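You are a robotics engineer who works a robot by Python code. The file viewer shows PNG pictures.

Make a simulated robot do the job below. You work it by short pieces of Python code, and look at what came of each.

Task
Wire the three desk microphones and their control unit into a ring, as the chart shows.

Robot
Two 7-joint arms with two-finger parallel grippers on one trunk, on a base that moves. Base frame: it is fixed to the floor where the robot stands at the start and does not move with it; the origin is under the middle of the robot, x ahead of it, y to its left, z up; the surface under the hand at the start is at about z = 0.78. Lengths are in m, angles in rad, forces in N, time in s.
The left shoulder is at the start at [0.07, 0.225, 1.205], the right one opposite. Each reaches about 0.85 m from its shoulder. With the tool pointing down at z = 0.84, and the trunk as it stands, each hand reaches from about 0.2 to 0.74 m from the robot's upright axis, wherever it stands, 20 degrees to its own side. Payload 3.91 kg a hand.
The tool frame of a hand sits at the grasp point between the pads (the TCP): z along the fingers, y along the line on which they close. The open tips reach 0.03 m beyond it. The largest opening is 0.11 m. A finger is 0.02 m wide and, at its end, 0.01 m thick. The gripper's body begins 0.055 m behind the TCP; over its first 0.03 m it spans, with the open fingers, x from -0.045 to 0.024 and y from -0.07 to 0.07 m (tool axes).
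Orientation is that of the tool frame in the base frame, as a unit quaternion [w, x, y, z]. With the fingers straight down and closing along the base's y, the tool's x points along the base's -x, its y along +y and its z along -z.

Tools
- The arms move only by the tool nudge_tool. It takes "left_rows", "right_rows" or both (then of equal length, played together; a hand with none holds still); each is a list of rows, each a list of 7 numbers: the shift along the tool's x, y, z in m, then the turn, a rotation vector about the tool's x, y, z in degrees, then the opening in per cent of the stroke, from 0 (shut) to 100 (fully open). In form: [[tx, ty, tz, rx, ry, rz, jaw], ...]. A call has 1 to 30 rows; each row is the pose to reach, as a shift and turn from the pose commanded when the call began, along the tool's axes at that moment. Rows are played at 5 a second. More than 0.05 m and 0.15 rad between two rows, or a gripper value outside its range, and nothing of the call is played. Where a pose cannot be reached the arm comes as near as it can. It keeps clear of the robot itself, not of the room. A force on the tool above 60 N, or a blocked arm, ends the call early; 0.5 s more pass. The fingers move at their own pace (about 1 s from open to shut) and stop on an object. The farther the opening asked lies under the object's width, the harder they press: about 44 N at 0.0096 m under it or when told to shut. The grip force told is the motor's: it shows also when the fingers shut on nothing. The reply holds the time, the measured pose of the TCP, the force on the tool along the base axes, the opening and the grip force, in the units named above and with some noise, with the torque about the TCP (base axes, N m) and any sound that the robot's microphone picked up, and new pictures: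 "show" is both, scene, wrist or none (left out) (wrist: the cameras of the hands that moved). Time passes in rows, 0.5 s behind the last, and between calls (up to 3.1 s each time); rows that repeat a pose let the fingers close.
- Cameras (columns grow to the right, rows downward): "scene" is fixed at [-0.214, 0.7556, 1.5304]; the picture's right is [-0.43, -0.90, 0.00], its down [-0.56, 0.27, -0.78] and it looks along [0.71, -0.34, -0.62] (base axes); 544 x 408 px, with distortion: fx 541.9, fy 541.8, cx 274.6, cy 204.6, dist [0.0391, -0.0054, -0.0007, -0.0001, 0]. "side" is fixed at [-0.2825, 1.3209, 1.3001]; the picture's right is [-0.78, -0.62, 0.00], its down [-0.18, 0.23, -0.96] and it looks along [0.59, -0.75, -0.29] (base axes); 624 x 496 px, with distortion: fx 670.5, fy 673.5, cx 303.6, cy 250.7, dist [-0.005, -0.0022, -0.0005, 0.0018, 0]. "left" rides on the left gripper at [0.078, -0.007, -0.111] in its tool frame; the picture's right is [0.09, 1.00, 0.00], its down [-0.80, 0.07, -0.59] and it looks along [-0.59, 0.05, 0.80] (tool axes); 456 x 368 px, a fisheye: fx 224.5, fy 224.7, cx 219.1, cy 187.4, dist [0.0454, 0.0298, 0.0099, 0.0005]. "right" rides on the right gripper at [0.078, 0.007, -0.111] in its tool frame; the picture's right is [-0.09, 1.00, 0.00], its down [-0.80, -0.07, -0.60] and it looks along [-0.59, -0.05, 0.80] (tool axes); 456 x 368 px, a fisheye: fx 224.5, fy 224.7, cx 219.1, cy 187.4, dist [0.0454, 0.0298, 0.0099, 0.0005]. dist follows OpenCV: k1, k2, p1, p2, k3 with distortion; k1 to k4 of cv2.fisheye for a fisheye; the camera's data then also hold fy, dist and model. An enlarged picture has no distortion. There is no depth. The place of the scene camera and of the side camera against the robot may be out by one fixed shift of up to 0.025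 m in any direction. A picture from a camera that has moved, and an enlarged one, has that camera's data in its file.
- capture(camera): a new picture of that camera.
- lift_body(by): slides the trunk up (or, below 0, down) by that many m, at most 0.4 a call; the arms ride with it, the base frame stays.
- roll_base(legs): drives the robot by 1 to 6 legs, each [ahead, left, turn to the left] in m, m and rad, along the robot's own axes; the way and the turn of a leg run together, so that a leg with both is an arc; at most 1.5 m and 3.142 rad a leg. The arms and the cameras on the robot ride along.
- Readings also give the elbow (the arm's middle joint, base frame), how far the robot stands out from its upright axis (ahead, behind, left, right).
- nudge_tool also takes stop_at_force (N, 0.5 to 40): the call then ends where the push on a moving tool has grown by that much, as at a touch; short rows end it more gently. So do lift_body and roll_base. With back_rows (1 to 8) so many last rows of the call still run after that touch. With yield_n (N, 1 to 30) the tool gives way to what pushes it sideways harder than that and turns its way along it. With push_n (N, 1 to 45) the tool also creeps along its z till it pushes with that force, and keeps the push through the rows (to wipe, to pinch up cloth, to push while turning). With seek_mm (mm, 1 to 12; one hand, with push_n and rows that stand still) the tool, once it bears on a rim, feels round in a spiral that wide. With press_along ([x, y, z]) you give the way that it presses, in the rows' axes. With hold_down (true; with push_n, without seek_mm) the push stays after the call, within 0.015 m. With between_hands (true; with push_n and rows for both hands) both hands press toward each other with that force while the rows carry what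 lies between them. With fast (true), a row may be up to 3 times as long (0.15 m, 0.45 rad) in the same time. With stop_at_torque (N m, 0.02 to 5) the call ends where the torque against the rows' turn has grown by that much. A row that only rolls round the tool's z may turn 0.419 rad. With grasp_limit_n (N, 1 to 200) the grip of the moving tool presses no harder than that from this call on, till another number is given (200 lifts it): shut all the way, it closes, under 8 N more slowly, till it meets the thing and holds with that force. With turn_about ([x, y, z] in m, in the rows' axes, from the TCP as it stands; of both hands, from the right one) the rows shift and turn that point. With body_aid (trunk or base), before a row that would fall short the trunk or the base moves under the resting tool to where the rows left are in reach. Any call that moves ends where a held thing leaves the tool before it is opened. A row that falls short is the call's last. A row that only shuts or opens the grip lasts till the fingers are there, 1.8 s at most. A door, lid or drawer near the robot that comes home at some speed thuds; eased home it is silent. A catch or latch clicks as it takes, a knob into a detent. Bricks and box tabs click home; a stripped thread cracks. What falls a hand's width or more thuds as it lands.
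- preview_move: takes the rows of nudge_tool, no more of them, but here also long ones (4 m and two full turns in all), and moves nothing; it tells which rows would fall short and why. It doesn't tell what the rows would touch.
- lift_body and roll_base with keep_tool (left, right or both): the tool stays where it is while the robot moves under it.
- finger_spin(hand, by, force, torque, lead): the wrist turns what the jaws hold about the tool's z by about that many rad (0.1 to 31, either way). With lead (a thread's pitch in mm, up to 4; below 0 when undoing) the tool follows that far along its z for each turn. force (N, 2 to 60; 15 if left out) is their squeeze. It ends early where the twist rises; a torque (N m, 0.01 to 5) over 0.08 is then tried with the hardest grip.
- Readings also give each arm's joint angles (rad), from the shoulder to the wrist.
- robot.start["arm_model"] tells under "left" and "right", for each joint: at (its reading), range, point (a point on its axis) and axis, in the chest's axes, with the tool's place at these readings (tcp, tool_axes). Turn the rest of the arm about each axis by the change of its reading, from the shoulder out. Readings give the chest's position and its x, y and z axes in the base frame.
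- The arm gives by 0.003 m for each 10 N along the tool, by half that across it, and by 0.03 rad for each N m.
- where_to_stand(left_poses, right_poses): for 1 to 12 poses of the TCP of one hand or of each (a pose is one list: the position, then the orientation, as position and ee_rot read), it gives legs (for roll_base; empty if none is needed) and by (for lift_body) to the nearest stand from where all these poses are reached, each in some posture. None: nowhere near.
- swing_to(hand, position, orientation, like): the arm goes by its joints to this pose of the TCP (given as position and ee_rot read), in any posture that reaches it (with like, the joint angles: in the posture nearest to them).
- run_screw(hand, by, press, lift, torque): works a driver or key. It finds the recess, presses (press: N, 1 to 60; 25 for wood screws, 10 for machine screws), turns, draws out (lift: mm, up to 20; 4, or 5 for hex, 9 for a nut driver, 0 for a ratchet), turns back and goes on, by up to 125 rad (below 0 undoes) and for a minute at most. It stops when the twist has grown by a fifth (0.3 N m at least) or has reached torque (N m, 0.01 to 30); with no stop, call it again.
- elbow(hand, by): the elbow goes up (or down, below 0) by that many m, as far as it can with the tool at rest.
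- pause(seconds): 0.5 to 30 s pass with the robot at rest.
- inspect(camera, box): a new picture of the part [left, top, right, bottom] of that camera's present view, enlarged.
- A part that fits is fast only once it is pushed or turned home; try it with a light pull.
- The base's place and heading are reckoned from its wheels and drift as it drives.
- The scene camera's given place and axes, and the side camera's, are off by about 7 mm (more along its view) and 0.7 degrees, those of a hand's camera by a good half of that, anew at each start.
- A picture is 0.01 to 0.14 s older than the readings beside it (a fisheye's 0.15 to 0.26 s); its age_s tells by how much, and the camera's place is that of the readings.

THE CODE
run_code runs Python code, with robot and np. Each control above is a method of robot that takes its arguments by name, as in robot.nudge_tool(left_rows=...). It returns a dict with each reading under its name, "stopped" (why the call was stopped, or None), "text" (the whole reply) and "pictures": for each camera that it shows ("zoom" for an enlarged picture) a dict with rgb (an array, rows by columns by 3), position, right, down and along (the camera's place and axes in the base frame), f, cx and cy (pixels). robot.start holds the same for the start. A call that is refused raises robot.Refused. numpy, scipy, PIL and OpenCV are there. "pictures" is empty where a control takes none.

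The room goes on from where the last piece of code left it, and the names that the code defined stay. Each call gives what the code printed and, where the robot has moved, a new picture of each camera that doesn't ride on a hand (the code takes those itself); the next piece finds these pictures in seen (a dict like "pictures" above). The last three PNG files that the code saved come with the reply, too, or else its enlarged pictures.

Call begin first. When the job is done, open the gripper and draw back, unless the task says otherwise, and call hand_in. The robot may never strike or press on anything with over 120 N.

Request:
begin()

```text
The code runs in /workdir/runs/start0.
clock: 0.0
left_position: [0.3583, 0.5202, 1.131]
left_ee_rot: [-0.001, -0.001, 1.0, -0.001]
left_contact_force: [0.0, -0.3, -0.8]
left_torque: [-0.04, 0.01, 0.03]
left_grip_width: 0.1103
left_gripper_force: 0.2
left_joint angles: [0.131, 2.251, -0.157, 1.717, -1.464, 0.667, 1.653]
left_elbow: [0.0649, 0.4586, 1.3921]
right_position: [0.4406, 0.0635, 1.1117]
right_ee_rot: [0.0, 0.001, 1.0, -0.001]
right_contact_force: [0.8, -0.6, -0.2]
right_torque: [-0.03, 0.0, 0.02]
right_grip_width: 0.1101
right_gripper_force: 0.0
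right_joint angles: [2.512, -0.061, -2.131, 1.595, -0.899, 0.92, -3.004]
right_elbow: [0.2543, -0.1902, 1.4411]
trunk travel left (down, up): [-0.7, 0.24]
robot x, y, heading: [-0.0017, -0.0038, 0.0]
stands out: [0.485, 0.265, 0.59, 0.284]
chest position: [0.0038, 0.0031, 1.205]
chest axes: [[1.0, 0.0, -0.0031], [0.0, 1.0, -0.0024], [0.0031, 0.0024, 1.0]]
at 0 s; pictures: scene, side
```

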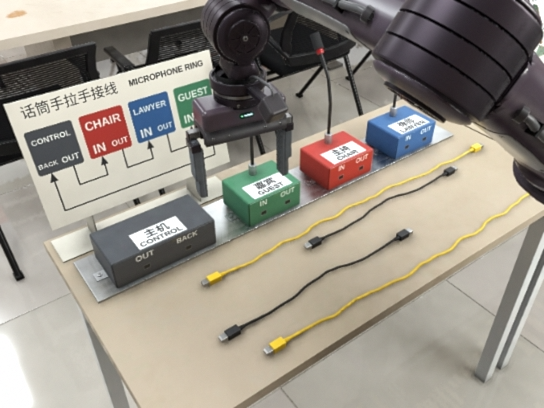

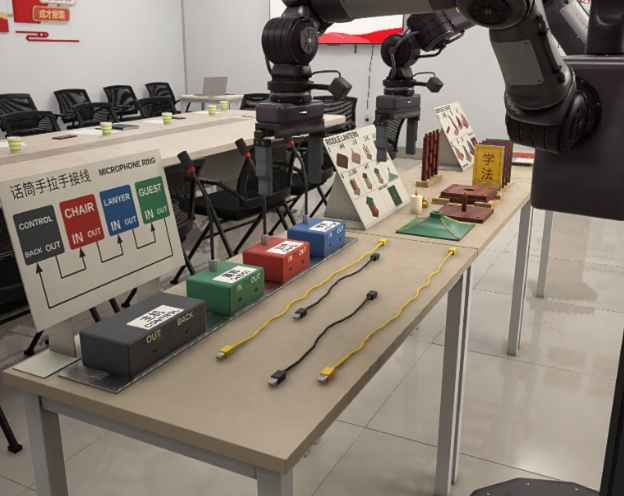

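```python
import cv2, json
from PIL import Image
print(robot.start.keys())
print({k:v for k,v in robot.start.items() if k not in ('pictures','text')})
def save(p,name): Image.fromarray(p['rgb']).save(name)
for c in ['left','right']:
    r=robot.capture(camera=c); p=r['pictures'][c]; save(p,c+'.png'); print({k:v for k,v in p.items() if k!='rgb'})
r=robot.inspect(camera='side',box=[0,140,220,340]); save(r['pictures']['zoom'],'z.png')
print(r['text'])
```

```text
dict_keys(['stopped', 'text', 'clock', 'left_position', 'left_ee_rot', 'left_contact_force', 'left_torque', 'left_grip_width', 'left_gripper_force', 'left_joint angles', 'left_elbow', 'right_position', 'right_ee_rot', 'right_contact_force', 'right_torque', 'right_grip_width', 'right_gripper_force', 'right_joint angles', 'right_elbow', 'trunk travel left (down, up)', 'robot x, y, heading', 'stands out', 'chest position', 'chest axes', 'pictures', 'arm_model'])
{'stopped': None, 'clock': 0.0, 'left_position': [0.3583, 0.5202, 1.131], 'left_ee_rot': [-0.001, -0.001, 1.0, -0.001], 'left_contact_force': [0.0, -0.3, -0.8], 'left_torque': [-0.04, 0.01, 0.03], 'left_grip_width': 0.1103, 'left_gripper_force': 0.2, 'left_joint angles': [0.131, 2.251, -0.157, 1.717, -1.464, 0.667, 1.653], 'left_elbow': [0.0649, 0.4586, 1.3921], 'right_position': [0.4406, 0.0635, 1.1117], 'right_ee_rot': [0.0, 0.001, 1.0, -0.001], 'right_contact_force': [0.8, -0.6, -0.2], 'right_torque': [-0.03, 0.0, 0.02], 'right_grip_width': 0.1101, 'right_gripper_force': 0.0, 'right_joint angles': [2.512, -0.061, -2.131, 1.595, -0.899, 0.92, -3.004], 'right_elbow': [0.2543, -0.1902, 1.4411], 'trunk travel left (down, up)': [-0.7, 0.24], 'robot x, y, heading': [-0.0017, -0.0038, 0.0], 'stands out': [0.485, 0.265, 0.59, 0.284], 'chest position': [0.0038, 0.0031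, 1.205], 'chest axes': [[1.0, 0.0, -0.0031], [0.0, 1.0, -0.0024], [0.0031, 0.0024, 1.0]], 'arm_model': {'left': {'at': [0.13038, 2.25235, -0.15621, 1.71723, -1.46433, 0.66654, 1.653], 'range': [[-1.15192, 2.96706], [-0.40143, 2.56563], [-2.56563, 2.56563], [0.03491, 2.51327], [-1.46608, 1.46608], [-2.00713, 2.00713], [-3.00197, 3.00197]], 'point': [[0.0662, 0.1521, 0.0008], [0.0662, 0.2221, 0.0009], [0.0587, 0.2919, 0.0573], [0.0609, 0.4566, 0.189], [0.3462, 0.4676, 0.1788], [0.3503, 0.514, 0.12], [0.3505, 0.5142, 0.065]], 'axis': [[0.0, -1.0, -0.0024], [0.9911, -0.0003, 0.1332], [0.0839, -0.7751, -0.6262], [-0.052, 0.6242, -0.7796], [-0.0622, -0.7811, -0.6213], [-0.9966, 0.0824, -0.0038], [-0.0041, -0.0035, 1.0]], 'slides': [False, False, False, False, False, False, False], 'tcp': [0.3511, 0.5147, -0.0699], 'tool_axes': [[-1.0, 0.0002, -0.0041], [0.0002, 1.0, 0.0035], [0.0041, 0.0035, -1.0]]}, 'right': {'at': [2.51083, -0.06178, -2.13105, 1.59541, -0.89832, 0.91979, -3.00319], 'range': [[-1.15192, 2.96706], [-0.40143, 2.56563], [-2.56563, 2.56563], [0.03491, 2.51327], [-1.46608, 1.46608], [-2.00713, 2.00713], [-3.00197, 3.00197]], 'point': [[0.0662, -0.1579, 0.0], [0.0662, -0.2279, -0.0001], [0.119, -0.2225, 0.0726], [0.25, -0.193, 0.2352], [0.3716, 0.0493, 0.1451], [0.431, 0.0577, 0.1], [0.4313, 0.0579, 0.045]], 'axis': [[0.0, -1.0, -0.0024], [0.8094, 0.0014, -0.5873], [0.5862, 0.0598, 0.808], [-0.7049, 0.5292, 0.4722], [0.5958, 0.0807, 0.7991], [-0.1381, 0.9904, 0.003], [0.0054, 0.0038, -1.0]], 'slides': [False, False, False, False, False, False, False], 'tcp': [0.432, 0.0585, -0.09], 'tool_axes': [[-1.0, -0.0002, -0.0054], [-0.0002, 1.0, 0.0038], [0.0054, 0.0038, -1.0]]}}}
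{'position': array([0.2805, 0.5135, 1.2413]), 'right': array([-8.740e-02,  9.961e-01, -1.000e-04]), 'down': array([0.8018, 0.0704, 0.5935]), 'along': array([ 0.5912,  0.0518, -0.8048]), 'f': 224.5, 'cx': 219.1, 'cy': 187.4, 'fy': 224.7, 'dist': array([0.0454, 0.0298, 0.0099, 0.0005]), 'model': 'fisheye', 'age_s': 0.223}
{'position': array([0.3611, 0.0704, 1.2214]), 'right': array([ 8.770e-02,  9.961e-01, -8.000e-04]), 'down': array([ 0.801 , -0.0701,  0.5946]), 'along': array([ 0.5922, -0.0527, -0.8041]), 'f': 224.5, 'cx': 219.1, 'cy': 187.4, 'fy': 224.7, 'dist': array([0.0454, 0.0298, 0.0099, 0.0005]), 'model': 'fisheye', 'age_s': 0.227}
2.49 times; it has an f, cx and cy of its own
at 0 s; pictures: left.png, right.png, z.png
```

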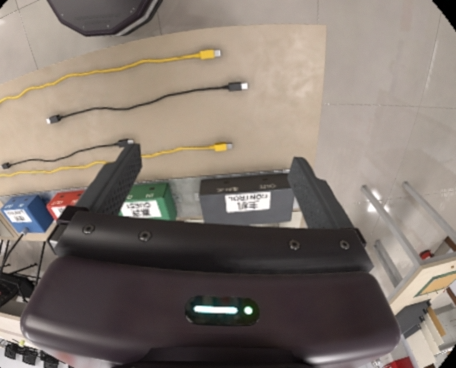

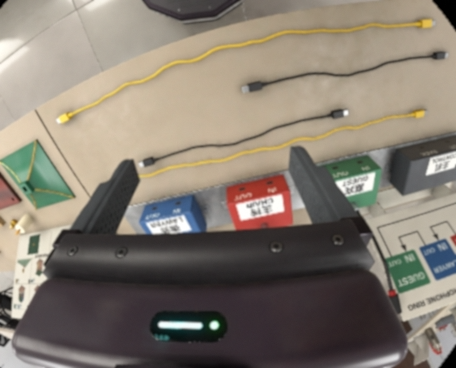

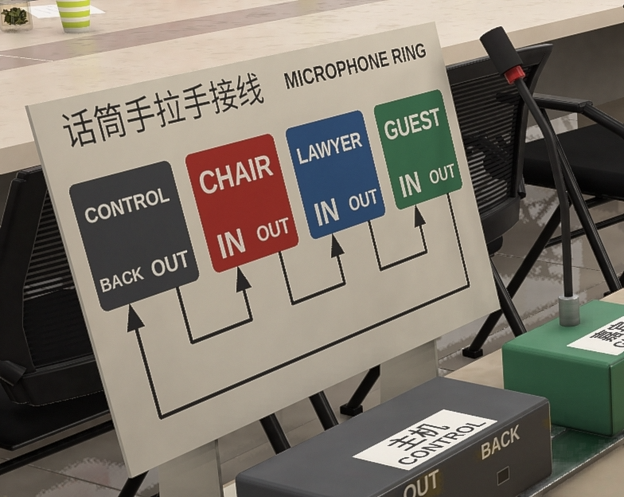

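```python
r=robot.inspect(camera='side',box=[100,280,220,380]); save(r['pictures']['zoom'],'z1.png')
r=robot.inspect(camera='side',box=[210,200,360,320]); save(r['pictures']['zoom'],'z2.png')
r=robot.inspect(camera='scene',box=[185,260,305,370]); save(r['pictures']['zoom'],'z3.png')
print({k:v for k,v in r['pictures']['zoom'].items() if k!='rgb'}, r['pictures']['zoom']['rgb'].shape)
```

```text
{'position': array([-0.214 ,  0.7556,  1.5304]), 'right': array([-0.4322, -0.9018,  0.    ]), 'down': array([-0.5595,  0.2681, -0.7843]), 'along': array([ 0.7072, -0.3389, -0.6204]), 'f': 2026.4, 'cx': 382.5, 'cy': -207.1, 'age_s': 0.029} (410, 544, 3)
at 0 s; pictures: z1.png, z2.png, z3.png
```

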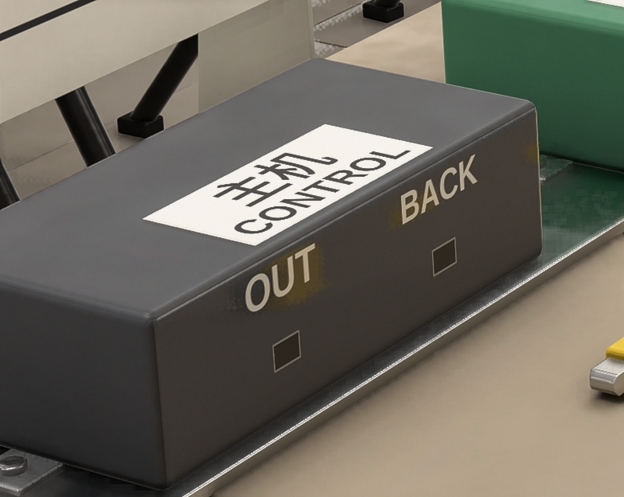

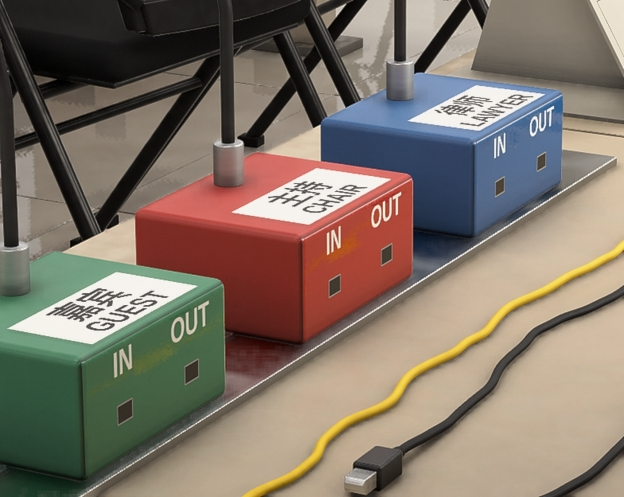

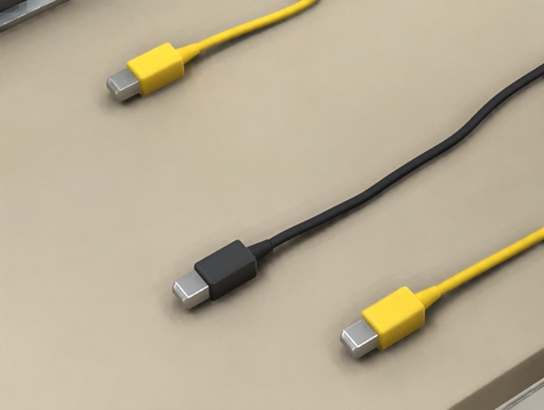

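```python
import time
from scipy.spatial.transform import Rotation as Rot
def q2R(q): return Rot.from_quat([q[1],q[2],q[3],q[0]]).as_matrix()
def R2q(R):
    q=Rot.from_matrix(R).as_quat(); return [float(q[3]),float(q[0]),float(q[1]),float(q[2])]
def Kmat(p): return np.array([[p['f'],0,p['cx']],[0,p.get('fy',p['f']),p['cy']],[0,0,1.]])
def camR(p): return np.stack([p['right'],p['down'],p['along']],1)
def ray(p,u,v):
    pts=np.array([[[u,v]]],float); K=Kmat(p)
    if p.get('model')=='fisheye': x=cv2.fisheye.undistortPoints(pts,K,np.array(p['dist'],float))[0,0]
    elif 'dist' in p and p['dist'] is not None: x=cv2.undistortPoints(pts,K,np.array(p['dist'],float))[0,0]
    else: x=np.array([(u-p['cx'])/K[0,0],(v-p['cy'])/K[1,1]])
    d=camR(p)@np.array([x[0],x[1],1.]); return np.array(p['position'],float),d/np.linalg.norm(d)
def proj(p,P):
    P=np.atleast_2d(np.array(P,float)); c=(P-p['position'])@camR(p); K=Kmat(p)
    if p.get('model')=='fisheye': o=cv2.fisheye.projectPoints(c[None],np.zeros(3),np.zeros(3),K,np.array(p['dist'],float))[0][0]
    elif 'dist' in p and p['dist'] is not None: o=cv2.projectPoints(c,np.zeros(3),np.zeros(3),K,np.array(p['dist'],float))[0][:,0]
    else: o=np.stack([c[:,0]/c[:,2]*K[0,0]+p['cx'],c[:,1]/c[:,2]*K[1,1]+p['cy']],1)
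    return o
def onz(p,u,v,z):
    o,d=ray(p,u,v); return o+d*(z-o[2])/d[2]
def onx(p,u,v,x):
    o,d=ray(p,u,v); return o+d*(x-o[0])/d[0]
def tri(obs):
    A=np.zeros((3,3));b=np.zeros(3);rs=[ray(*o) for o in obs]
    for o,d in rs:
        M=np.eye(3)-np.outer(d,d);A+=M;b+=M@o
    P=np.linalg.solve(A,b)
    return P,[float(np.linalg.norm(np.cross(P-o,d))) for o,d in rs]
np.set_printoptions(precision=4,suppress=True)
sc=robot.start['pictures']['scene']; sd=robot.start['pictures']['side']
for n,a,b in [('y1 L',(213,278),(226,352)),('b2 L',(232,333),(277,378)),('y2 L',(277,345),(326,374)),('b1 L',(314,243),(301,313)),('b2 R',(403,235),(371,295)),('b1 R',(449,172),(375,257)),('y1 R',(475,148),(383,243)),
  ('C OUT',(147,266),(155,348)),('C BACK',(188,247),(185,329)),('G IN',(264,213),(240,300)),('G OUT',(287,202),(256,290)),('mic red',(318,45),(243,147))]:
    print(n,tri([(sc,*a),(sd,*b)]),onz(sc,*a,0.786))
r=robot.inspect(camera='side',box=[255,355,345,400]); save(r['pictures']['zoom'],'z1.png')
r=robot.inspect(camera='scene',box=[380,130,500,250]); save(r['pictures']['zoom'],'z2.png')
r=robot.inspect(camera='side',box=[160,130,360,290]); save(r['pictures']['zoom'],'z3.png')
```

```text
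y1 L (array([0.5011, 0.5481, 0.774 ]), [0.005171127246110462, 0.005171127246110266]) [0.4833 0.5505 0.786 ]
b2 L (array([0.3657, 0.5645, 0.773 ]), [0.006401379034402504, 0.0064013790344024084]) [0.3483 0.5665 0.786 ]
y2 L (array([0.3081, 0.5057, 0.775 ]), [0.006725059543074675, 0.0067250595430746905]) [0.2929 0.5082 0.786 ]
b1 L (array([0.5053, 0.3252, 0.7753]), [0.006813037212164429, 0.006813037212164428]) [0.4865 0.3311 0.786 ]
b2 R (array([0.4523, 0.1415, 0.7714]), [0.008891483863301632, 0.0088914838633016]) [0.4288 0.1538 0.786 ]
b1 R (array([ 0.5958, -0.0996,  0.7706]), [0.009033368026867411, 0.00903336802686733]) [ 0.5676 -0.0804  0.786 ]
y1 R (array([ 0.6581, -0.2382,  0.7653]), [0.008472400910518419, 0.008472400910518377]) [ 0.6234 -0.2089  0.786 ]
C OUT (array([0.5583, 0.6584, 0.8044]), [0.006765208690290719, 0.006765208690290718]) [0.5686 0.654  0.786 ]
C BACK (array([0.5777, 0.5718, 0.8036]), [0.007963356432714624, 0.007963356432714631]) [0.5858 0.5656 0.786 ]
G IN (array([0.617 , 0.3874, 0.7952]), [0.006714975127495011, 0.006714975127494846]) [0.618  0.3824 0.786 ]
G OUT (array([0.6279, 0.3264, 0.797 ]), [0.006632566971493808, 0.006632566971493687]) [0.631 0.32  0.786]
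mic red (array([0.8056, 0.166 , 1.064 ]), [0.009333107825574173, 0.00933310782557423]) [ 1.382  -0.1779  0.786 ]
at 0 s; pictures: z1.png, z2.png, z3.png
```

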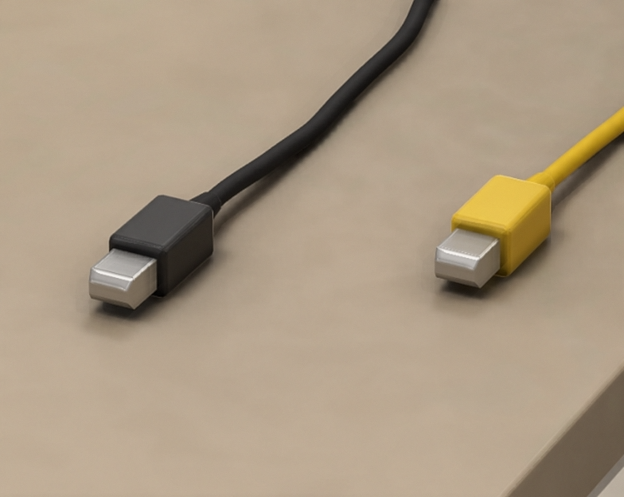

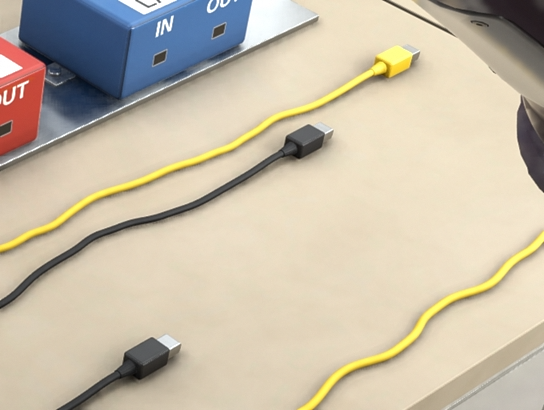

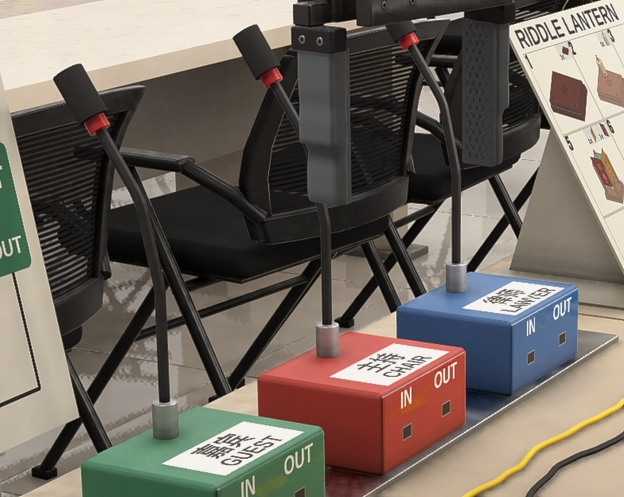

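```python
pl=robot.capture(camera='left')['pictures']['left']; pr=robot.capture(camera='right')['pictures']['right']
for uv in [(326,25),(200,29),(100,40),(20,64)]: print('L edge',onz(pl,*uv,0.78))
for uv in [(36,110),(130,54),(260,17),(100,172)]: print('R edge',onz(pr,*uv,0.78))
print('base front',onz(pl,110,35,0.25),onz(pr,200,21,0.25))
for n,a,b in [('y2L',(207,54),(426,23)),('b2L',(235,86),(440,55)),('y1L',(220,147),(420,114)),('b2R',(55,119),(254,87)),('b1R',(6,165),(149,161))]:
    print(n,tri([(pl,*a),(pr,*b)]))
print('y2R',onz(pr,66,117,0.787))
def Rdown(yaw,tilt=0):
    R0=np.array([[-1,0,0],[0,1,0],[0,0,-1.]])
    return Rot.from_euler('z',yaw).as_matrix()@Rot.from_euler('y',-tilt).as_matrix()@R0
th=np.radians(11.7)
def T(d,s,z): return np.array([d*np.cos(th)-s*np.sin(th),d*np.sin(th)+s*np.cos(th),z])
def pose(p,R): return [float(x) for x in p]+R2q(R)
L=[pose(T(0.675,s,0.83),Rdown(th)) for s in (0.53,0.44,0.25,0.0)]+[pose(T(d,s,0.812),Rdown(th+np.pi/2)) for d,s in [(0.6,0.43),(0.56,0.21),(0.47,0.48),(0.405,0.43)]]
Rr=[pose(T(0.675,s,0.83),Rdown(th)) for s in (0.19,0.05,-0.14,-0.2)]+[pose(T(d,s,0.812),Rdown(th-np.pi/2)) for d,s in [(0.6,-0.35),(0.56,-0.21),(0.47,0.05),(0.405,-0.35)]]
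print(robot.where_to_stand(left_poses=L,right_poses=Rr))
print(robot.where_to_stand(left_poses=L))
print(robot.where_to_stand(right_poses=Rr))
```

```text
L edge [0.2163 0.7136 0.78  ]
L edge [0.2602 0.4762 0.78  ]
L edge [0.2795 0.277  0.78  ]
L edge [0.3118 0.0616 0.78  ]
R edge [ 0.4243 -0.3661  0.78  ]
R edge [ 0.3605 -0.0984  0.78  ]
R edge [0.3226 0.1455 0.78  ]
R edge [ 0.6119 -0.2535  0.78  ]
base front [0.2602 0.0535 0.25  ] [0.2755 0.0033 0.25  ]
y2L (array([0.3067, 0.493 , 0.7873]), [0.0005104862956207342, 0.000510486295620609])
b2L (array([0.3647, 0.5524, 0.7874]), [0.0009061360676772926, 0.0009061360676771524])
y1L (array([0.5014, 0.5349, 0.7923]), [0.0016394146713032559, 0.0016394146713032728])
b2R (array([0.4506, 0.1293, 0.7804]), [0.0015494489565949243, 0.0015494489565949854])
b1R (array([ 0.5922, -0.1124,  0.7829]), [0.0022210546042471355, 0.0022210546042472547])
y2R [ 0.4564 -0.2819  0.787 ]
{'stopped': None, 'text': 'legs: [[0.225, 0.15, 0.0]]\nby: 0.0', 'legs': [[0.225, 0.15, 0.0]], 'by': 0.0, 'pictures': {}}
{'stopped': None, 'text': 'legs: [[0.225, 0.075, 0.0]]\nby: 0.0', 'legs': [[0.225, 0.075, 0.0]], 'by': 0.0, 'pictures': {}}
{'stopped': None, 'text': 'legs: [[0.225, 0.15, 0.0]]\nby: -0.1', 'legs': [[0.225, 0.15, 0.0]], 'by': -0.1, 'pictures': {}}
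at 0 s; pictures: scene, side
```

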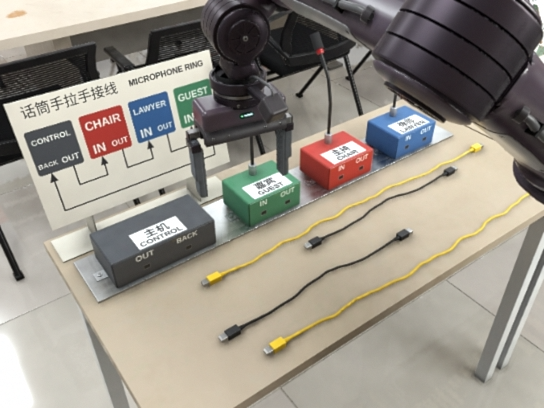

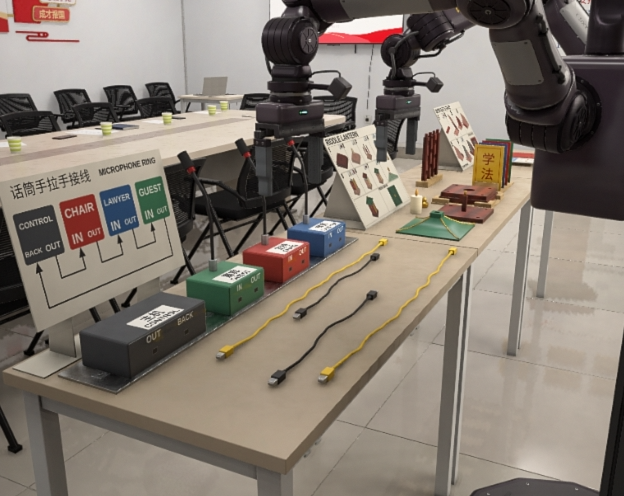

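```python
from scipy.optimize import least_squares
AM=robot.start['arm_model']
def fk(h,q,full=False):
    m=AM[h]; R=np.eye(3); t=np.zeros(3); pts=[]
    for i in range(7):
        a=np.array(m['axis'][i]);a=a/np.linalg.norm(a); p=np.array(m['point'][i])
        pts.append(R@p+t)
        Ri=Rot.from_rotvec(a*(q[i]-m['at'][i])).as_matrix()
        t=R@(p-Ri@p)+t; R=R@Ri
    P=R@np.array(m['tcp'])+t; Rt=R@np.array(m['tool_axes']).T
    return (P,Rt,np.array(pts)) if full else (P,Rt)
def ik(h,P,R,chest,Rc,q0,w=0.02):
    m=AM[h]; lo,hi=np.array(m['range']).T; mid=(lo+hi)/2; half=(hi-lo)/2
    Pc=Rc.T@(P-chest); Rcw=Rc.T@R
    def f(q,w):
        p,r=fk(h,q)
        return np.r_[(p-Pc)*10,Rot.from_matrix(r@Rcw.T).as_rotvec()*2,w*((q-mid)/half)**3]
    s=least_squares(f,np.clip(q0,lo+1e-3,hi-1e-3),bounds=(lo,hi),args=(w,),max_nfev=60)
    e=f(s.x,0); return s.x,np.linalg.norm(e[:3])/10,np.linalg.norm(e[3:6])/2,np.min(np.minimum(s.x-lo,hi-s.x))
qL=np.array(robot.start['left_joint angles']); qR=np.array(robot.start['right_joint angles'])
rng=np.random.default_rng(0)
for db,sb,dz in [(0.12,0.13,0),(0.12,0.13,-0.1)]:
    chest=T(db,sb,1.205+dz); Rc=Rot.from_euler('z',th).as_matrix()
    print('stand',db,sb,dz)
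    for h,PP in [('left',L),('right',Rr)]:
        for ps in PP:
            sols=[]
            lo,hi=np.array(AM[h]['range']).T
            for k in range(6):
                q0=rng.uniform(lo,hi)*0.7
                q,ep,er,mg=ik(h,np.array(ps[:3]),q2R(ps[3:]),chest,Rc,q0)
                if ep<0.002 and er<0.01 and not any(np.abs(q-s[0]).max()<0.3 for s in sols): sols.append((q,mg))
            print(h,np.round(ps[:3],2),[(list(np.round(q,1)),round(mg,2),list(np.round(fk(h,q,True)[2][3],2))) for q,mg in sols].__repr__().replace('np.float64',''))
```

```text
stand 0.12 0.13 0
left [0.55 0.66 0.83] [([(1.5), (0.8), (-2.0), (1.1), (-1.2), (0.2), (1.9)], (0.27), [(0.29), (0.43), (-0.01)]), ([(0.5), (0.2), (0.2), (1.3), (0.2), (-1.8), (-0.5)], (0.2), [(0.22), (0.28), (-0.25)])]
left [0.57 0.57 0.83] [([(1.6), (0.7), (-2.0), (1.2), (-1.2), (0.1), (2.1)], (0.27), [(0.3), (0.41), (-0.01)]), ([(0.4), (0.1), (0.1), (1.4), (0.3), (-1.8), (-0.4)], (0.16), [(0.21), (0.26), (-0.26)])]
left [0.61 0.38 0.83] [([(1.5), (0.3), (-1.9), (1.2), (-1.2), (0.1), (2.5)], (0.26), [(0.36), (0.3), (-0.01)]), ([(0.5), (-0.0), (-0.3), (1.4), (0.4), (-1.8), (-0.1)], (0.16), [(0.22), (0.2), (-0.26)])]
left [0.66 0.14 0.83] []
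left [0.5  0.54 0.81] [([(1.9), (-0.3), (2.5), (1.6), (0.7), (0.2), (-1.3)], (0.08), [(0.35), (0.14), (0.07)]), ([(0.2), (0.1), (0.1), (1.7), (0.4), (-1.9), (1.2)], (0.12), [(0.14), (0.26), (-0.29)])]
left [0.51 0.32 0.81] [([(0.2), (0.1), (-0.5), (1.8), (0.5), (-1.9), (1.7)], (0.1), [(0.13), (0.23), (-0.29)])]
left [0.36 0.57 0.81] [([(-0.2), (0.1), (0.2), (2.1), (0.5), (-1.9), (0.9)], (0.09), [(0.02), (0.26), (-0.29)]), ([(1.9), (-0.2), (2.5), (2.1), (0.7), (-0.0), (-1.7)], (0.08), [(0.35), (0.17), (0.09)]), ([(1.3), (1.4), (-1.7), (2.0), (-1.2), (-0.2), (-2.6)], (0.27), [(0.14), (0.51), (-0.02)])]
left [0.31 0.5  0.81] [([(-0.5), (0.2), (0.1), (2.3), (0.7), (-1.9), (1.0)], (0.15), [(-0.06), (0.27), (-0.27)]), ([(1.1), (1.4), (-1.6), (2.2), (-1.2), (-0.4), (-2.4)], (0.26), [(0.12), (0.52), (-0.03)])]
right [0.62 0.32 0.83] [([(1.5), (-0.3), (-2.0), (0.6), (-1.3), (0.2), (2.5)], (0.11), [(0.35), (-0.13), (-0.04)]), ([(0.6), (-0.3), (-0.4), (1.0), (-0.0), (-1.7), (0.6)], (0.07), [(0.25), (-0.12), (-0.22)])]
right [0.65 0.19 0.83] [([(0.5), (-0.1), (-0.4), (1.3), (0.4), (-1.8), (-0.0)], (0.17), [(0.22), (-0.19), (-0.25)]), ([(1.5), (0.2), (-1.9), (1.1), (-1.2), (0.1), (2.5)], (0.25), [(0.36), (-0.27), (-0.02)])]
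right [ 0.69 -0.    0.83] [([(0.4), (0.1), (-0.0), (1.4), (0.3), (-1.9), (-0.3)], (0.15), [(0.21), (-0.25), (-0.26)]), ([(1.6), (0.6), (-2.0), (1.3), (-1.2), (0.1), (2.2)], (0.27), [(0.32), (-0.39), (-0.01)])]
right [ 0.7  -0.06  0.83] [([(0.4), (0.1), (0.1), (1.4), (0.3), (-1.8), (-0.4)], (0.16), [(0.21), (-0.27), (-0.26)]), ([(1.6), (0.7), (-2.0), (1.2), (-1.2), (0.1), (2.1)], (0.27), [(0.3), (-0.42), (-0.01)]), ([(1.6), (-0.3), (2.1), (1.2), (1.1), (0.2), (-2.6)], (0.11), [(0.36), (-0.16), (0.01)])]
right [ 0.66 -0.22  0.81] [([(0.3), (0.2), (0.5), (1.4), (0.2), (-1.8), (0.9)], (0.19), [(0.18), (-0.3), (-0.27)]), ([(1.6), (1.1), (-2.1), (1.3), (-1.1), (0.2), (-2.9)], (0.08), [(0.22), (-0.49), (-0.0)])]
right [ 0.59 -0.09  0.81] [([(-1.1), (2.4), (0.4), (1.8), (-0.7), (0.2), (-2.3)], (0.06), [(0.27), (-0.43), (0.08)]), ([(1.5), (1.1), (-2.0), (1.7), (-1.2), (-0.1), (-2.5)], (0.31), [(0.22), (-0.48), (-0.01)]), ([(0.1), (0.1), (0.2), (1.8), (0.4), (-1.9), (1.1)], (0.1), [(0.1), (-0.27), (-0.3)]), ([(1.9), (-0.3), (2.5), (1.8), (0.7), (0.2), (-1.4)], (0.11), [(0.35), (-0.16), (0.08)])]
right [0.45 0.14 0.81] [([(-0.0), (0.2), (-0.7), (2.0), (0.4), (-1.9), (1.8)], (0.09), [(0.07), (-0.28), (-0.3)]), ([(1.6), (0.4), (-2.1), (2.0), (-1.1), (-0.2), (-1.6)], (0.37), [(0.35), (-0.33), (0.0)])]
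right [ 0.47 -0.26  0.81] [([(-0.2), (0.0), (0.7), (2.0), (0.4), (-1.9), (0.5)], (0.09), [(0.03), (-0.25), (-0.3)]), ([(-0.4), (2.0), (-0.5), (2.0), (-0.6), (0.1), (-2.7)], (0.28), [(0.13), (-0.5), (0.11)])]
stand 0.12 0.13 -0.1
left [0.55 0.66 0.83] [([(1.9), (0.8), (-2.2), (1.2), (-1.3), (0.3), (1.9)], (0.18), [(0.27), (0.43), (0.06)])]
left [0.57 0.57 0.83] [([(1.9), (-0.3), (2.3), (1.4), (1.1), (0.4), (-2.6)], (0.08), [(0.34), (0.14), (0.1)])]
left [0.61 0.38 0.83] []
left [0.66 0.14 0.83] []
left [0.5  0.54 0.81] [([(2.2), (-0.3), (2.5), (1.8), (0.7), (0.4), (-1.4)], (0.04), [(0.31), (0.14), (0.15)])]
left [0.51 0.32 0.81] []
left [0.36 0.57 0.81] [([(1.7), (1.5), (-1.9), (2.1), (-1.5), (-0.0), (-2.5)], (0.01), [(0.12), (0.52), (0.01)]), ([(-0.4), (2.1), (0.1), (2.2), (-0.9), (0.2), (-2.3)], (0.32), [(0.15), (0.48), (0.13)])]
left [0.31 0.5  0.81] [([(-0.4), (2.1), (0.0), (2.5), (-1.0), (0.0), (-2.1)], (0.05), [(0.13), (0.49), (0.13)]), ([(2.4), (-0.4), (2.6), (2.5), (0.6), (0.1), (-1.8)], (0.0), [(0.27), (0.13), (0.2)]), ([(1.8), (1.5), (-1.9), (2.4), (-1.5), (-0.1), (-2.2)], (0.0), [(0.11), (0.52), (0.0)])]
right [0.62 0.32 0.83] [([(0.8), (-0.3), (-0.6), (1.1), (0.5), (-2.0), (0.2)], (0.04), [(0.27), (-0.12), (-0.19)])]
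right [0.65 0.19 0.83] [([(1.8), (0.2), (-2.1), (1.3), (-1.2), (0.4), (2.6)], (0.24), [(0.36), (-0.28), (0.07)])]
right [ 0.69 -0.    0.83] [([(1.9), (0.6), (-2.1), (1.4), (-1.2), (0.3), (2.3)], (0.22), [(0.31), (-0.4), (0.07)])]
right [ 0.7  -0.06  0.83] [([(1.9), (-0.3), (2.2), (1.4), (1.1), (0.4), (-2.7)], (0.11), [(0.34), (-0.16), (0.09)]), ([(1.9), (0.7), (-2.2), (1.3), (-1.3), (0.3), (2.1)], (0.2), [(0.29), (-0.42), (0.06)])]
right [ 0.66 -0.22  0.81] [([(-0.8), (2.3), (0.1), (1.5), (-0.8), (0.5), (-2.6)], (0.24), [(0.23), (-0.45), (0.13)])]
right [ 0.59 -0.09  0.81] [([(2.2), (-0.3), (2.5), (1.9), (0.7), (0.4), (-1.5)], (0.09), [(0.31), (-0.16), (0.16)])]
right [0.45 0.14 0.81] [([(2.0), (0.4), (-2.1), (2.2), (-1.1), (0.1), (-1.5)], (0.36), [(0.33), (-0.34), (0.1)])]
right [ 0.47 -0.26  0.81] [([(0.2), (2.1), (-0.7), (2.1), (-0.9), (0.2), (-2.8)], (0.24), [(0.05), (-0.49), (0.14)]), ([(2.1), (0.0), (2.0), (2.1), (0.9), (0.2), (-2.1)], (0.39), [(0.33), (-0.25), (0.14)])]
at 0 s; pictures: none, as the robot has not moved
```

```python
qd=np.array([0.3,0.15,0.0,1.5,0.3,-1.7,0.0])
L2=[pose(T(0.675,s,0.83),Rdown(th)) for s in (0.53,0.44,0.25,0.0)]+[pose(T(d,s,0.812),Rdown(th+np.pi/2)) for d,s in [(0.6,0.43),(0.56,0.21),(0.47,0.48),(0.405,0.43)]]
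for db,sb,dz in [(0.12,0.10,0.06),(0.16,0.10,0.08),(0.16,0.10,0.14),(0.2,0.10,0.14)]:
    chest=T(db,sb,1.205+dz); Rc=Rot.from_euler('z',th).as_matrix()
    print('stand',db,sb,dz)
    for h,PP in [('left',L2),('right',Rr)]:
        for ps in PP:
            q0=qd.copy(); 
            q,ep,er,mg=ik(h,np.array(ps[:3]),q2R(ps[3:]),chest,Rc,q0)
            print(h,np.round(ps[:3],2),np.round(q,2),round(ep,3),round(er,3),round(mg,2),np.round(fk(h,q,True)[2][3]+[0,0,1.205+dz],2))
```

```text
stand 0.12 0.1 0.06
left [0.55 0.66 0.83] [ 0.55  0.26  0.44  0.98 -0.75 -1.6   0.24] 0.0 0.0 0.41 [0.23 0.31 1.03]
left [0.57 0.57 0.83] [ 0.44  0.1   0.11  1.22  0.47 -1.68 -0.61] 0.0 0.0 0.33 [0.21 0.26 1.  ]
left [0.61 0.38 0.83] [ 0.4  -0.05 -0.22  1.28  0.36 -1.69 -0.13] 0.0 0.0 0.32 [0.2 0.2 1. ]
left [0.66 0.14 0.83] [ 0.84 -0.36 -0.44  0.53 -0.63 -1.39  1.17] 0.0 0.0 0.04 [0.29 0.11 1.09]
left [0.5  0.54 0.81] [ 0.17  0.09  0.12  1.52  0.49 -1.71  0.95] 0.0 0.0 0.29 [0.14 0.25 0.98]
left [0.51 0.32 0.81] [ 0.09  0.05 -0.46  1.66  0.55 -1.74  1.48] 0.0 0.0 0.27 [0.11 0.23 0.97]
left [0.36 0.57 0.81] [-0.19  0.05  0.3   1.87  0.63 -1.75  0.66] 0.0 0.0 0.26 [0.03 0.24 0.97]
left [0.31 0.5  0.81] [-0.44  0.03  0.16  2.09  0.79 -1.7   0.65] 0.0 0.0 0.31 [-0.04  0.23  0.99]
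right [0.62 0.32 0.83] [ 0.83 -0.35 -0.44  0.55 -0.67 -1.4   1.21] 0.0 0.0 0.06 [ 0.29 -0.12  1.09]
right [0.65 0.19 0.83] [ 0.52 -0.16 -0.19  1.09 -0.64 -1.64  0.88] 0.0 0.0 0.24 [ 0.23 -0.18  1.02]
right [ 0.69 -0.    0.83] [ 0.39  0.03 -0.08  1.3   0.42 -1.7  -0.36] 0.0 0.0 0.3 [ 0.2  -0.23  1.  ]
right [ 0.7  -0.06  0.83] [ 0.41  0.07  0.03  1.27  0.44 -1.69 -0.49] 0.0 0.0 0.31 [ 0.2  -0.25  1.  ]
right [ 0.66 -0.22  0.81] [ 0.28  0.17  0.36  1.34  0.48 -1.68  0.7 ] 0.0 0.0 0.33 [ 0.17 -0.28  0.99]
right [ 0.59 -0.09  0.81] [ 0.02  0.09  0.06  1.69  0.52 -1.74  1.  ] 0.0 0.0 0.26 [ 0.09 -0.25  0.97]
right [0.45 0.14 0.81] [-0.03  0.16 -0.75  1.85  0.58 -1.75  1.76] 0.0 0.0 0.26 [ 0.07 -0.26  0.97]
right [ 0.47 -0.26  0.81] [-0.24 -0.    0.55  1.91  0.7  -1.75  0.34] 0.0 0.0 0.26 [ 0.01 -0.24  0.97]
stand 0.16 0.1 0.08
left [0.55 0.66 0.83] [ 0.39  0.16  0.3   1.19  0.55 -1.63 -0.88] 0.0 0.0 0.38 [0.2  0.28 1.02]
left [0.57 0.57 0.83] [ 0.29  0.09  0.14  1.36  0.47 -1.67 -0.63] 0.0 0.0 0.33 [0.17 0.25 1.01]
left [0.61 0.38 0.83] [ 0.27 -0.03 -0.26  1.41  0.42 -1.68 -0.16] 0.0 0.0 0.32 [0.17 0.21 1.  ]
left [0.66 0.14 0.83] [ 0.71 -0.31 -0.51  0.7  -0.83 -1.41  1.41] 0.0 0.0 0.09 [0.26 0.12 1.08]
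left [0.5  0.54 0.81] [ 0.04  0.06  0.13  1.61  0.56 -1.68  0.88] 0.0 0.0 0.33 [0.1  0.24 0.99]
left [0.51 0.32 0.81] [-0.04  0.09 -0.49  1.74  0.58 -1.69  1.49] 0.0 0.0 0.32 [0.07 0.24 0.99]
left [0.36 0.57 0.81] [-0.28 -0.02  0.33  1.91  0.75 -1.68  0.5 ] 0.0 0.0 0.33 [0.   0.22 0.99]
left [0.31 0.5  0.81] [-0.52 -0.1   0.21  2.11  0.91 -1.59  0.43] 0.0 0.0 0.3 [-0.06  0.2   1.02]
right [0.62 0.32 0.83] [ 0.7  -0.3  -0.5   0.72 -0.85 -1.42  1.41] 0.0 0.0 0.1 [ 0.26 -0.13  1.08]
right [0.65 0.19 0.83] [ 0.33 -0.12 -0.38  1.3   0.1  -1.65  0.3 ] 0.0 0.0 0.28 [ 0.18 -0.18  1.01]
right [ 0.69 -0.    0.83] [ 0.25  0.03 -0.09  1.43  0.46 -1.69 -0.38] 0.0 0.0 0.31 [ 0.16 -0.24  1.  ]
right [ 0.7  -0.06  0.83] [ 0.27  0.07  0.04  1.4   0.46 -1.69 -0.52] 0.0 0.0 0.32 [ 0.17 -0.25  1.  ]
right [ 0.66 -0.22  0.81] [ 0.17  0.12  0.41  1.43  0.52 -1.65  0.63] 0.0 0.0 0.35 [ 0.14 -0.27  1.  ]
right [ 0.59 -0.09  0.81] [-0.1   0.06  0.07  1.77  0.6  -1.69  0.91] 0.0 0.0 0.32 [ 0.06 -0.25  0.98]
right [0.45 0.14 0.81] [-0.12  0.22 -0.82  1.89  0.64 -1.68  1.78] 0.0 0.0 0.33 [ 0.05 -0.28  0.99]
right [ 0.47 -0.26  0.81] [-0.28 -0.09  0.61  1.92  0.82 -1.68  0.14] 0.0 0.0 0.31 [ 0.   -0.21  0.99]
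stand 0.16 0.1 0.14
left [0.55 0.66 0.83] [ 0.42  0.33  0.33  0.91 -0.8  -1.36  0.35] 0.0 0.0 0.65 [0.2  0.33 1.1 ]
left [0.57 0.57 0.83] [ 0.34  0.2   0.25  1.1  -0.81 -1.44  0.5 ] 0.0 0.0 0.57 [0.18 0.29 1.08]
left [0.61 0.38 0.83] [ 0.35  0.05 -0.12  1.14 -0.83 -1.45  0.93] 0.0 0.0 0.45 [0.19 0.23 1.07]
left [0.66 0.14 0.83] [ 0.7  -0.34 -0.58  0.52 -0.47 -1.25  1.09] 0.0 0.0 0.06 [0.26 0.11 1.14]
left [0.5  0.54 0.81] [ 0.04  0.05  0.33  1.44 -0.46 -1.49  1.69] 0.0 0.0 0.45 [0.1  0.24 1.05]
left [0.51 0.32 0.81] [-0.08 -0.   -0.38  1.57  0.41 -1.5   1.55] 0.0 0.0 0.4 [0.06 0.21 1.05]
left [0.36 0.57 0.81] [-0.21 -0.16  0.47  1.75  0.57 -1.48  0.51] 0.0 0.0 0.24 [0.02 0.18 1.05]
left [0.31 0.5  0.81] [-0.5  -0.24  0.53  1.96 -0.38 -1.4   1.38] 0.0 0.0 0.16 [-0.06  0.16  1.08]
right [0.62 0.32 0.83] [ 0.7  -0.32 -0.58  0.54 -0.51 -1.25  1.13] 0.0 0.0 0.08 [ 0.26 -0.12  1.14]
right [0.65 0.19 0.83] [ 0.49 -0.03 -0.39  0.97 -0.88 -1.37  1.23] 0.0 0.0 0.37 [ 0.23 -0.21  1.09]
right [ 0.69 -0.    0.83] [ 0.31  0.1   0.07  1.18 -0.81 -1.47  0.71] 0.0 0.0 0.5 [ 0.18 -0.26  1.07]
right [ 0.7  -0.06  0.83] [ 0.31  0.14  0.19  1.16 -0.78 -1.47  0.55] 0.0 0.0 0.54 [ 0.18 -0.27  1.07]
right [ 0.66 -0.22  0.81] [ 0.17  0.2   0.56  1.23 -0.63 -1.45  1.61] 0.0 0.0 0.56 [ 0.13 -0.3   1.06]
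right [ 0.59 -0.09  0.81] [-0.11 -0.01  0.29  1.61 -0.32 -1.51  1.6 ] 0.0 0.0 0.39 [ 0.05 -0.23  1.04]
right [0.45 0.14 0.81] [-0.19  0.1  -0.72  1.71  0.63 -1.49  1.67] 0.0 0.0 0.51 [ 0.02 -0.25  1.05]
right [ 0.47 -0.26  0.81] [-0.13 -0.22  0.77  1.74  0.76 -1.47  0.02] 0.0 0.0 0.18 [ 0.04 -0.18  1.05]
stand 0.2 0.1 0.14
left [0.55 0.66 0.83] [ 0.27  0.24  0.48  1.13 -0.79 -1.45  0.26] 0.0 0.0 0.56 [0.16 0.3  1.07]
left [0.57 0.57 0.83] [ 0.19  0.12  0.35  1.3  -0.77 -1.51  0.4 ] 0.0 0.0 0.5 [0.14 0.27 1.06]
left [0.61 0.38 0.83] [ 0.18  0.02 -0.09  1.35 -0.73 -1.52  0.81] 0.0 0.0 0.42 [0.14 0.23 1.05]
left [0.66 0.14 0.83] [ 0.61 -0.26 -0.67  0.73 -0.76 -1.28  1.43] 0.0 0.0 0.14 [0.24 0.13 1.12]
left [0.5  0.54 0.81] [-0.08  0.01  0.38  1.57 -0.49 -1.5   1.68] 0.0 0.0 0.41 [0.06 0.23 1.05]
left [0.51 0.32 0.81] [-0.19  0.04 -0.44  1.68  0.5  -1.49  1.51] 0.0 0.0 0.44 [0.03 0.23 1.05]
left [0.36 0.57 0.81] [-0.27 -0.25  0.54  1.83  0.61 -1.45  0.38] 0.0 0.0 0.15 [0.01 0.16 1.06]
left [0.31 0.5  0.81] [-0.61 -0.08  0.56  1.96 -1.   -1.26  2.04] 0.0 0.0 0.33 [-0.09  0.21  1.09]
right [0.62 0.32 0.83] [ 0.6  -0.24 -0.67  0.75 -0.78 -1.29  1.44] 0.0 0.0 0.16 [ 0.24 -0.14  1.12]
right [0.65 0.19 0.83] [ 0.3  -0.04 -0.34  1.2  -0.78 -1.48  1.12] 0.0 0.0 0.36 [ 0.17 -0.21  1.06]
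right [ 0.69 -0.    0.83] [ 0.14  0.05  0.12  1.39 -0.69 -1.53  0.56] 0.0 0.0 0.45 [ 0.13 -0.24  1.05]
right [ 0.7  -0.06  0.83] [ 0.16  0.08  0.26  1.35 -0.75 -1.52  0.47] 0.0 0.0 0.48 [ 0.13 -0.26  1.05]
right [ 0.66 -0.22  0.81] [ 0.06  0.05  0.59  1.42 -0.03 -1.5   1.01] 0.0 0.0 0.45 [ 0.1  -0.25  1.05]
right [ 0.59 -0.09  0.81] [-0.24 -0.06  0.25  1.74  0.08 -1.5   1.23] 0.0 0.0 0.34 [ 0.02 -0.21  1.05]
right [0.45 0.14 0.81] [-0.26  0.18 -0.8   1.79  0.68 -1.46  1.7 ] 0.0 0.0 0.54 [ 0.   -0.27  1.05]
right [ 0.47 -0.26  0.81] [-0.13 -0.29  0.88  1.8   0.84 -1.45 -0.18] 0.0 0.0 0.11 [ 0.04 -0.16  1.05]
at 0 s; pictures: none, as the robot has not moved
```

```python
r=robot.lift_body(by=0.2); print(r['text'])
def chestof(r): return np.array(r['chest position']),np.array(r['chest axes']).T
ch,Rc=chestof(r)
for h,P in [('left',np.array([0.42,0.30,1.08])),('right',np.array([0.42,-0.25,1.08]))]:
    q,ep,er,mg=ik(h,P,Rdown(0,np.radians(20)),ch,Rc,qd); print(h,q,ep,er,mg)
    globals()['q_'+h]=q
try:
    r=robot.swing_to(hand='right',position=[0.42,-0.25,1.08],orientation=R2q(Rdown(0,np.radians(20))),like=[float(x) for x in q_right]); print(r['text'])
except robot.Refused as e: print(e)
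```

```text
clock: 3.0
left_position: [0.3588, 0.5202, 1.3291]
left_ee_rot: [-0.002, -0.001, 1.0, -0.002]
left_contact_force: [0.0, 0.3, 0.1]
left_torque: [0.02, 0.01, 0.0]
left_grip_width: 0.1103
left_gripper_force: 0.1
left_joint angles: [0.129, 2.253, -0.154, 1.716, -1.47, 0.67, 1.649]
left_elbow: [0.0644, 0.4591, 1.5939]
right_position: [0.4398, 0.0629, 1.3099]
right_ee_rot: [0.0, 0.001, 1.0, -0.001]
right_contact_force: [-0.5, -0.2, -0.2]
right_torque: [0.01, 0.0, 0.01]
right_grip_width: 0.1101
right_gripper_force: 0.0
right_joint angles: [2.513, -0.063, -2.133, 1.595, -0.897, 0.923, -3.004]
right_elbow: [0.2528, -0.1907, 1.641]
trunk travel left (down, up): [-0.9, 0.04]
robot x, y, heading: [-0.0017, -0.0038, 0.0]
stands out: [0.486, 0.265, 0.591, 0.284]
chest position: [0.0044, 0.0023, 1.4024]
chest axes: [[1.0, 0.0, -0.0034], [0.0, 1.0, -0.0026], [0.0034, 0.0026, 1.0]]
left [-0.1453  0.1259  0.0436  2.2175  0.7124 -1.7725 -0.6811] 1.4675811575563016e-05 7.117983579680984e-05 0.23467343780667105
right [-0.161   0.2064 -0.1388  2.2497  0.663  -1.7501 -0.4321] 1.595868964365241e-05 6.301981082678171e-05 0.25706342002559235
it found no way there; nothing moved
at 3 s; pictures: scene, side
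```

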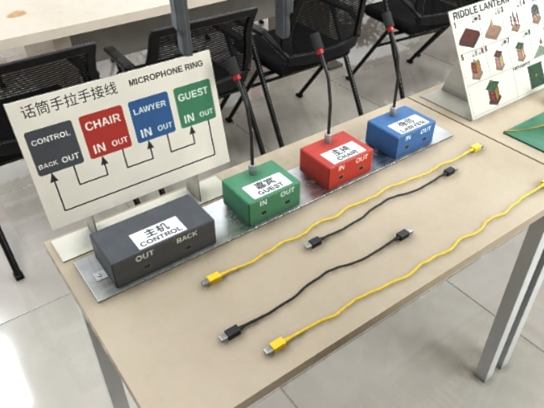

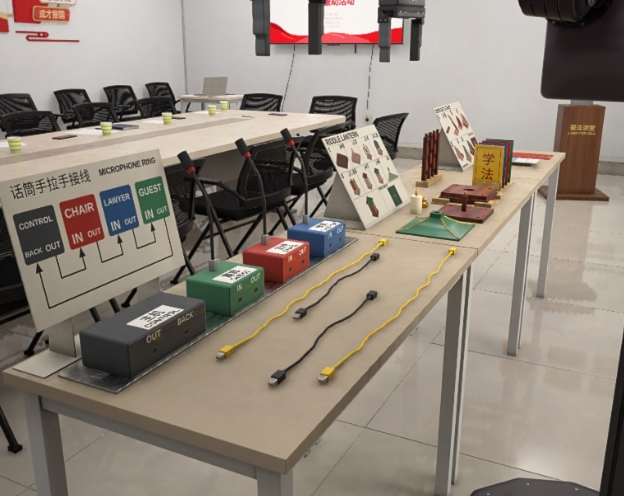

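```python
sc0=seen['scene']; sd0=seen['side']
st=robot.pause(seconds=0.5); ch,Rc=chestof(st)
for h in ['right','left']:
    q0=np.array(st[h+'_joint angles']); q1=globals()['q_'+h]
    for t in np.linspace(0,1,9):
        P,R,pts=fk(h,q0+(q1-q0)*t,True); print(h,round(t,2),np.round(Rc@P+ch,2),np.round(R[:,2],2),np.round(Rc@pts[3]+ch,2))
```

```text
right 0.0 [0.44 0.06 1.31] [ 0.  0. -1.] [ 0.25 -0.19  1.64]
right 0.12 [0.36 0.18 1.25] [-0.12  0.36 -0.92] [ 0.32 -0.2   1.57]
right 0.25 [0.29 0.28 1.3 ] [-0.25  0.76 -0.61] [ 0.36 -0.21  1.48]
right 0.38 [0.28 0.32 1.41] [-0.15  0.98 -0.12] [ 0.37 -0.22  1.39]
right 0.5 [0.37 0.27 1.5 ] [0.24 0.94 0.25] [ 0.35 -0.23  1.29]
right 0.62 [0.5  0.15 1.49] [0.71 0.66 0.23] [ 0.3  -0.24  1.21]
right 0.75 [ 0.58 -0.    1.37] [ 0.94  0.31 -0.16] [ 0.23 -0.26  1.15]
right 0.88 [ 0.55 -0.15  1.2 ] [ 0.77  0.06 -0.64] [ 0.14 -0.27  1.11]
right 1.0 [ 0.42 -0.25  1.08] [ 0.35  0.   -0.94] [ 0.04 -0.28  1.11]
left 0.0 [0.35 0.52 1.33] [ 0.  0. -1.] [0.07 0.46 1.59]
left 0.12 [0.43 0.5  1.25] [ 0.24 -0.02 -0.97] [0.08 0.5  1.52]
left 0.25 [0.51 0.45 1.2 ] [ 0.53 -0.09 -0.84] [0.09 0.52 1.45]
left 0.38 [0.57 0.4  1.2 ] [ 0.78 -0.1  -0.62] [0.09 0.52 1.37]
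left 0.5 [0.6  0.38 1.21] [ 0.91  0.03 -0.41] [0.09 0.5  1.29]
left 0.62 [0.59 0.39 1.21] [ 0.9   0.25 -0.35] [0.08 0.46 1.22]
left 0.75 [0.55 0.4  1.18] [ 0.76  0.42 -0.49] [0.07 0.41 1.16]
left 0.88 [0.49 0.37 1.12] [ 0.55  0.35 -0.76] [0.06 0.34 1.12]
left 1.0 [0.42 0.3  1.08] [ 0.35  0.   -0.94] [0.05 0.26 1.11]
at 3 s; pictures: scene, side
```

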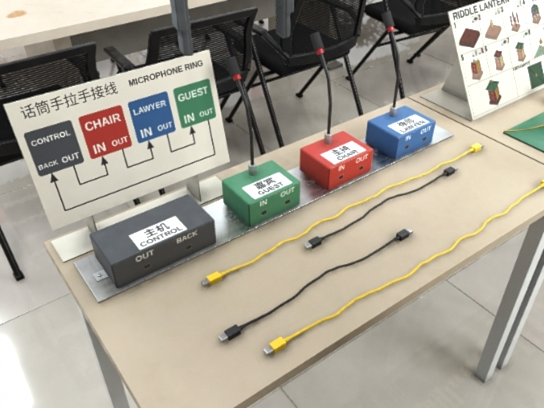

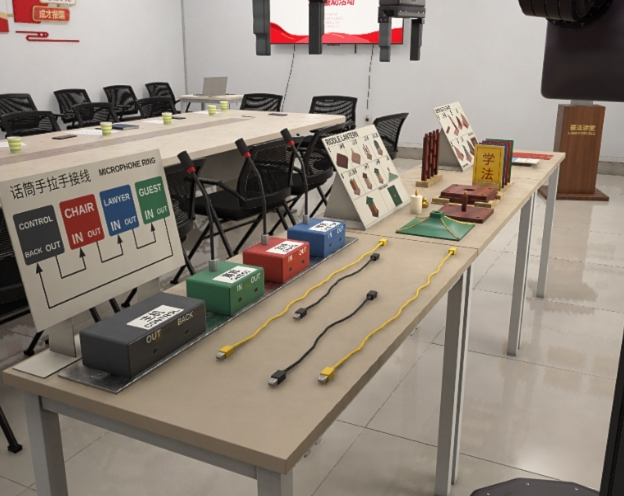

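```python
def path(h,qs):
    for a,b in zip(qs[:-1],qs[1:]):
        for t in (0.33,0.66,1):
            P,R,pts=fk(h,np.array(a)+(np.array(b)-np.array(a))*t,True); print(h,np.round(Rc@P+ch,2),np.round(R[:,2],2),np.round(Rc@pts[3]+ch,2))
def swingq(h,q):
    global st,ch,Rc
    P,R=fk(h,q)
    st=robot.swing_to(hand=h,position=[float(x) for x in Rc@P+ch],orientation=R2q(Rc@R),like=[float(x) for x in q])
    ch,Rc=chestof(st); print(h,st['stopped'],st[h+'_position'],st[h+'_joint angles'])
WR=[st['right_joint angles'],[2.0,0.7,-1.9,1.8,-0.9,0.4,-2.6],[1.3,0.9,-1.3,2.0,-0.4,-0.4,-2.0],[0.5,0.7,-0.6,2.15,0.2,-1.1,-1.2],q_right]
path('right',WR)
WL=[st['left_joint angles'],[0.0,1.6,-0.15,2.1,-0.8,-0.1,0.9],[-0.1,0.9,-0.1,2.3,0.0,-1.0,0.1],q_left]
path('left',WL)
```

```text
right [0.46 0.04 1.3 ] [-0.01  0.22 -0.98] [ 0.29 -0.26  1.6 ]
right [0.49 0.   1.28] [ 0.02  0.39 -0.92] [ 0.3  -0.34  1.55]
right [ 0.51 -0.05  1.25] [ 0.12  0.49 -0.86] [ 0.29 -0.4   1.5 ]
right [ 0.53 -0.01  1.25] [ 0.29  0.65 -0.7 ] [ 0.3  -0.42  1.45]
right [0.56 0.   1.28] [ 0.5   0.71 -0.49] [ 0.29 -0.43  1.4 ]
right [ 0.59 -0.03  1.31] [ 0.73  0.62 -0.3 ] [ 0.27 -0.45  1.35]
right [ 0.6  -0.03  1.34] [ 0.85  0.51 -0.12] [ 0.26 -0.44  1.3 ]
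right [ 0.61 -0.08  1.35] [ 0.96  0.28 -0.08] [ 0.24 -0.42  1.25]
right [ 0.6  -0.17  1.32] [ 0.98 -0.01 -0.2 ] [ 0.2  -0.41  1.2 ]
right [ 0.57 -0.21  1.25] [ 0.88 -0.12 -0.46] [ 0.16 -0.37  1.16]
right [ 0.51 -0.24  1.16] [ 0.66 -0.13 -0.74] [ 0.11 -0.33  1.12]
right [ 0.42 -0.25  1.08] [ 0.35  0.   -0.94] [ 0.04 -0.28  1.11]
left [0.4  0.49 1.24] [ 0.13 -0.02 -0.99] [0.08 0.49 1.54]
left [0.45 0.42 1.18] [ 0.32 -0.11 -0.94] [0.09 0.52 1.48]
left [0.48 0.33 1.15] [ 0.54 -0.24 -0.81] [0.09 0.52 1.41]
left [0.53 0.28 1.18] [ 0.79 -0.24 -0.57] [0.09 0.52 1.34]
left [0.55 0.27 1.22] [ 0.93 -0.09 -0.37] [0.08 0.5  1.27]
left [0.54 0.29 1.24] [ 0.93  0.15 -0.33] [0.07 0.46 1.21]
left [0.52 0.34 1.21] [ 0.8   0.34 -0.5 ] [0.06 0.4  1.16]
left [0.47 0.35 1.14] [ 0.57  0.31 -0.76] [0.05 0.34 1.12]
left [0.42 0.3  1.08] [ 0.35  0.   -0.94] [0.05 0.26 1.11]
at 3 s; pictures: none, as the robot has not moved
```

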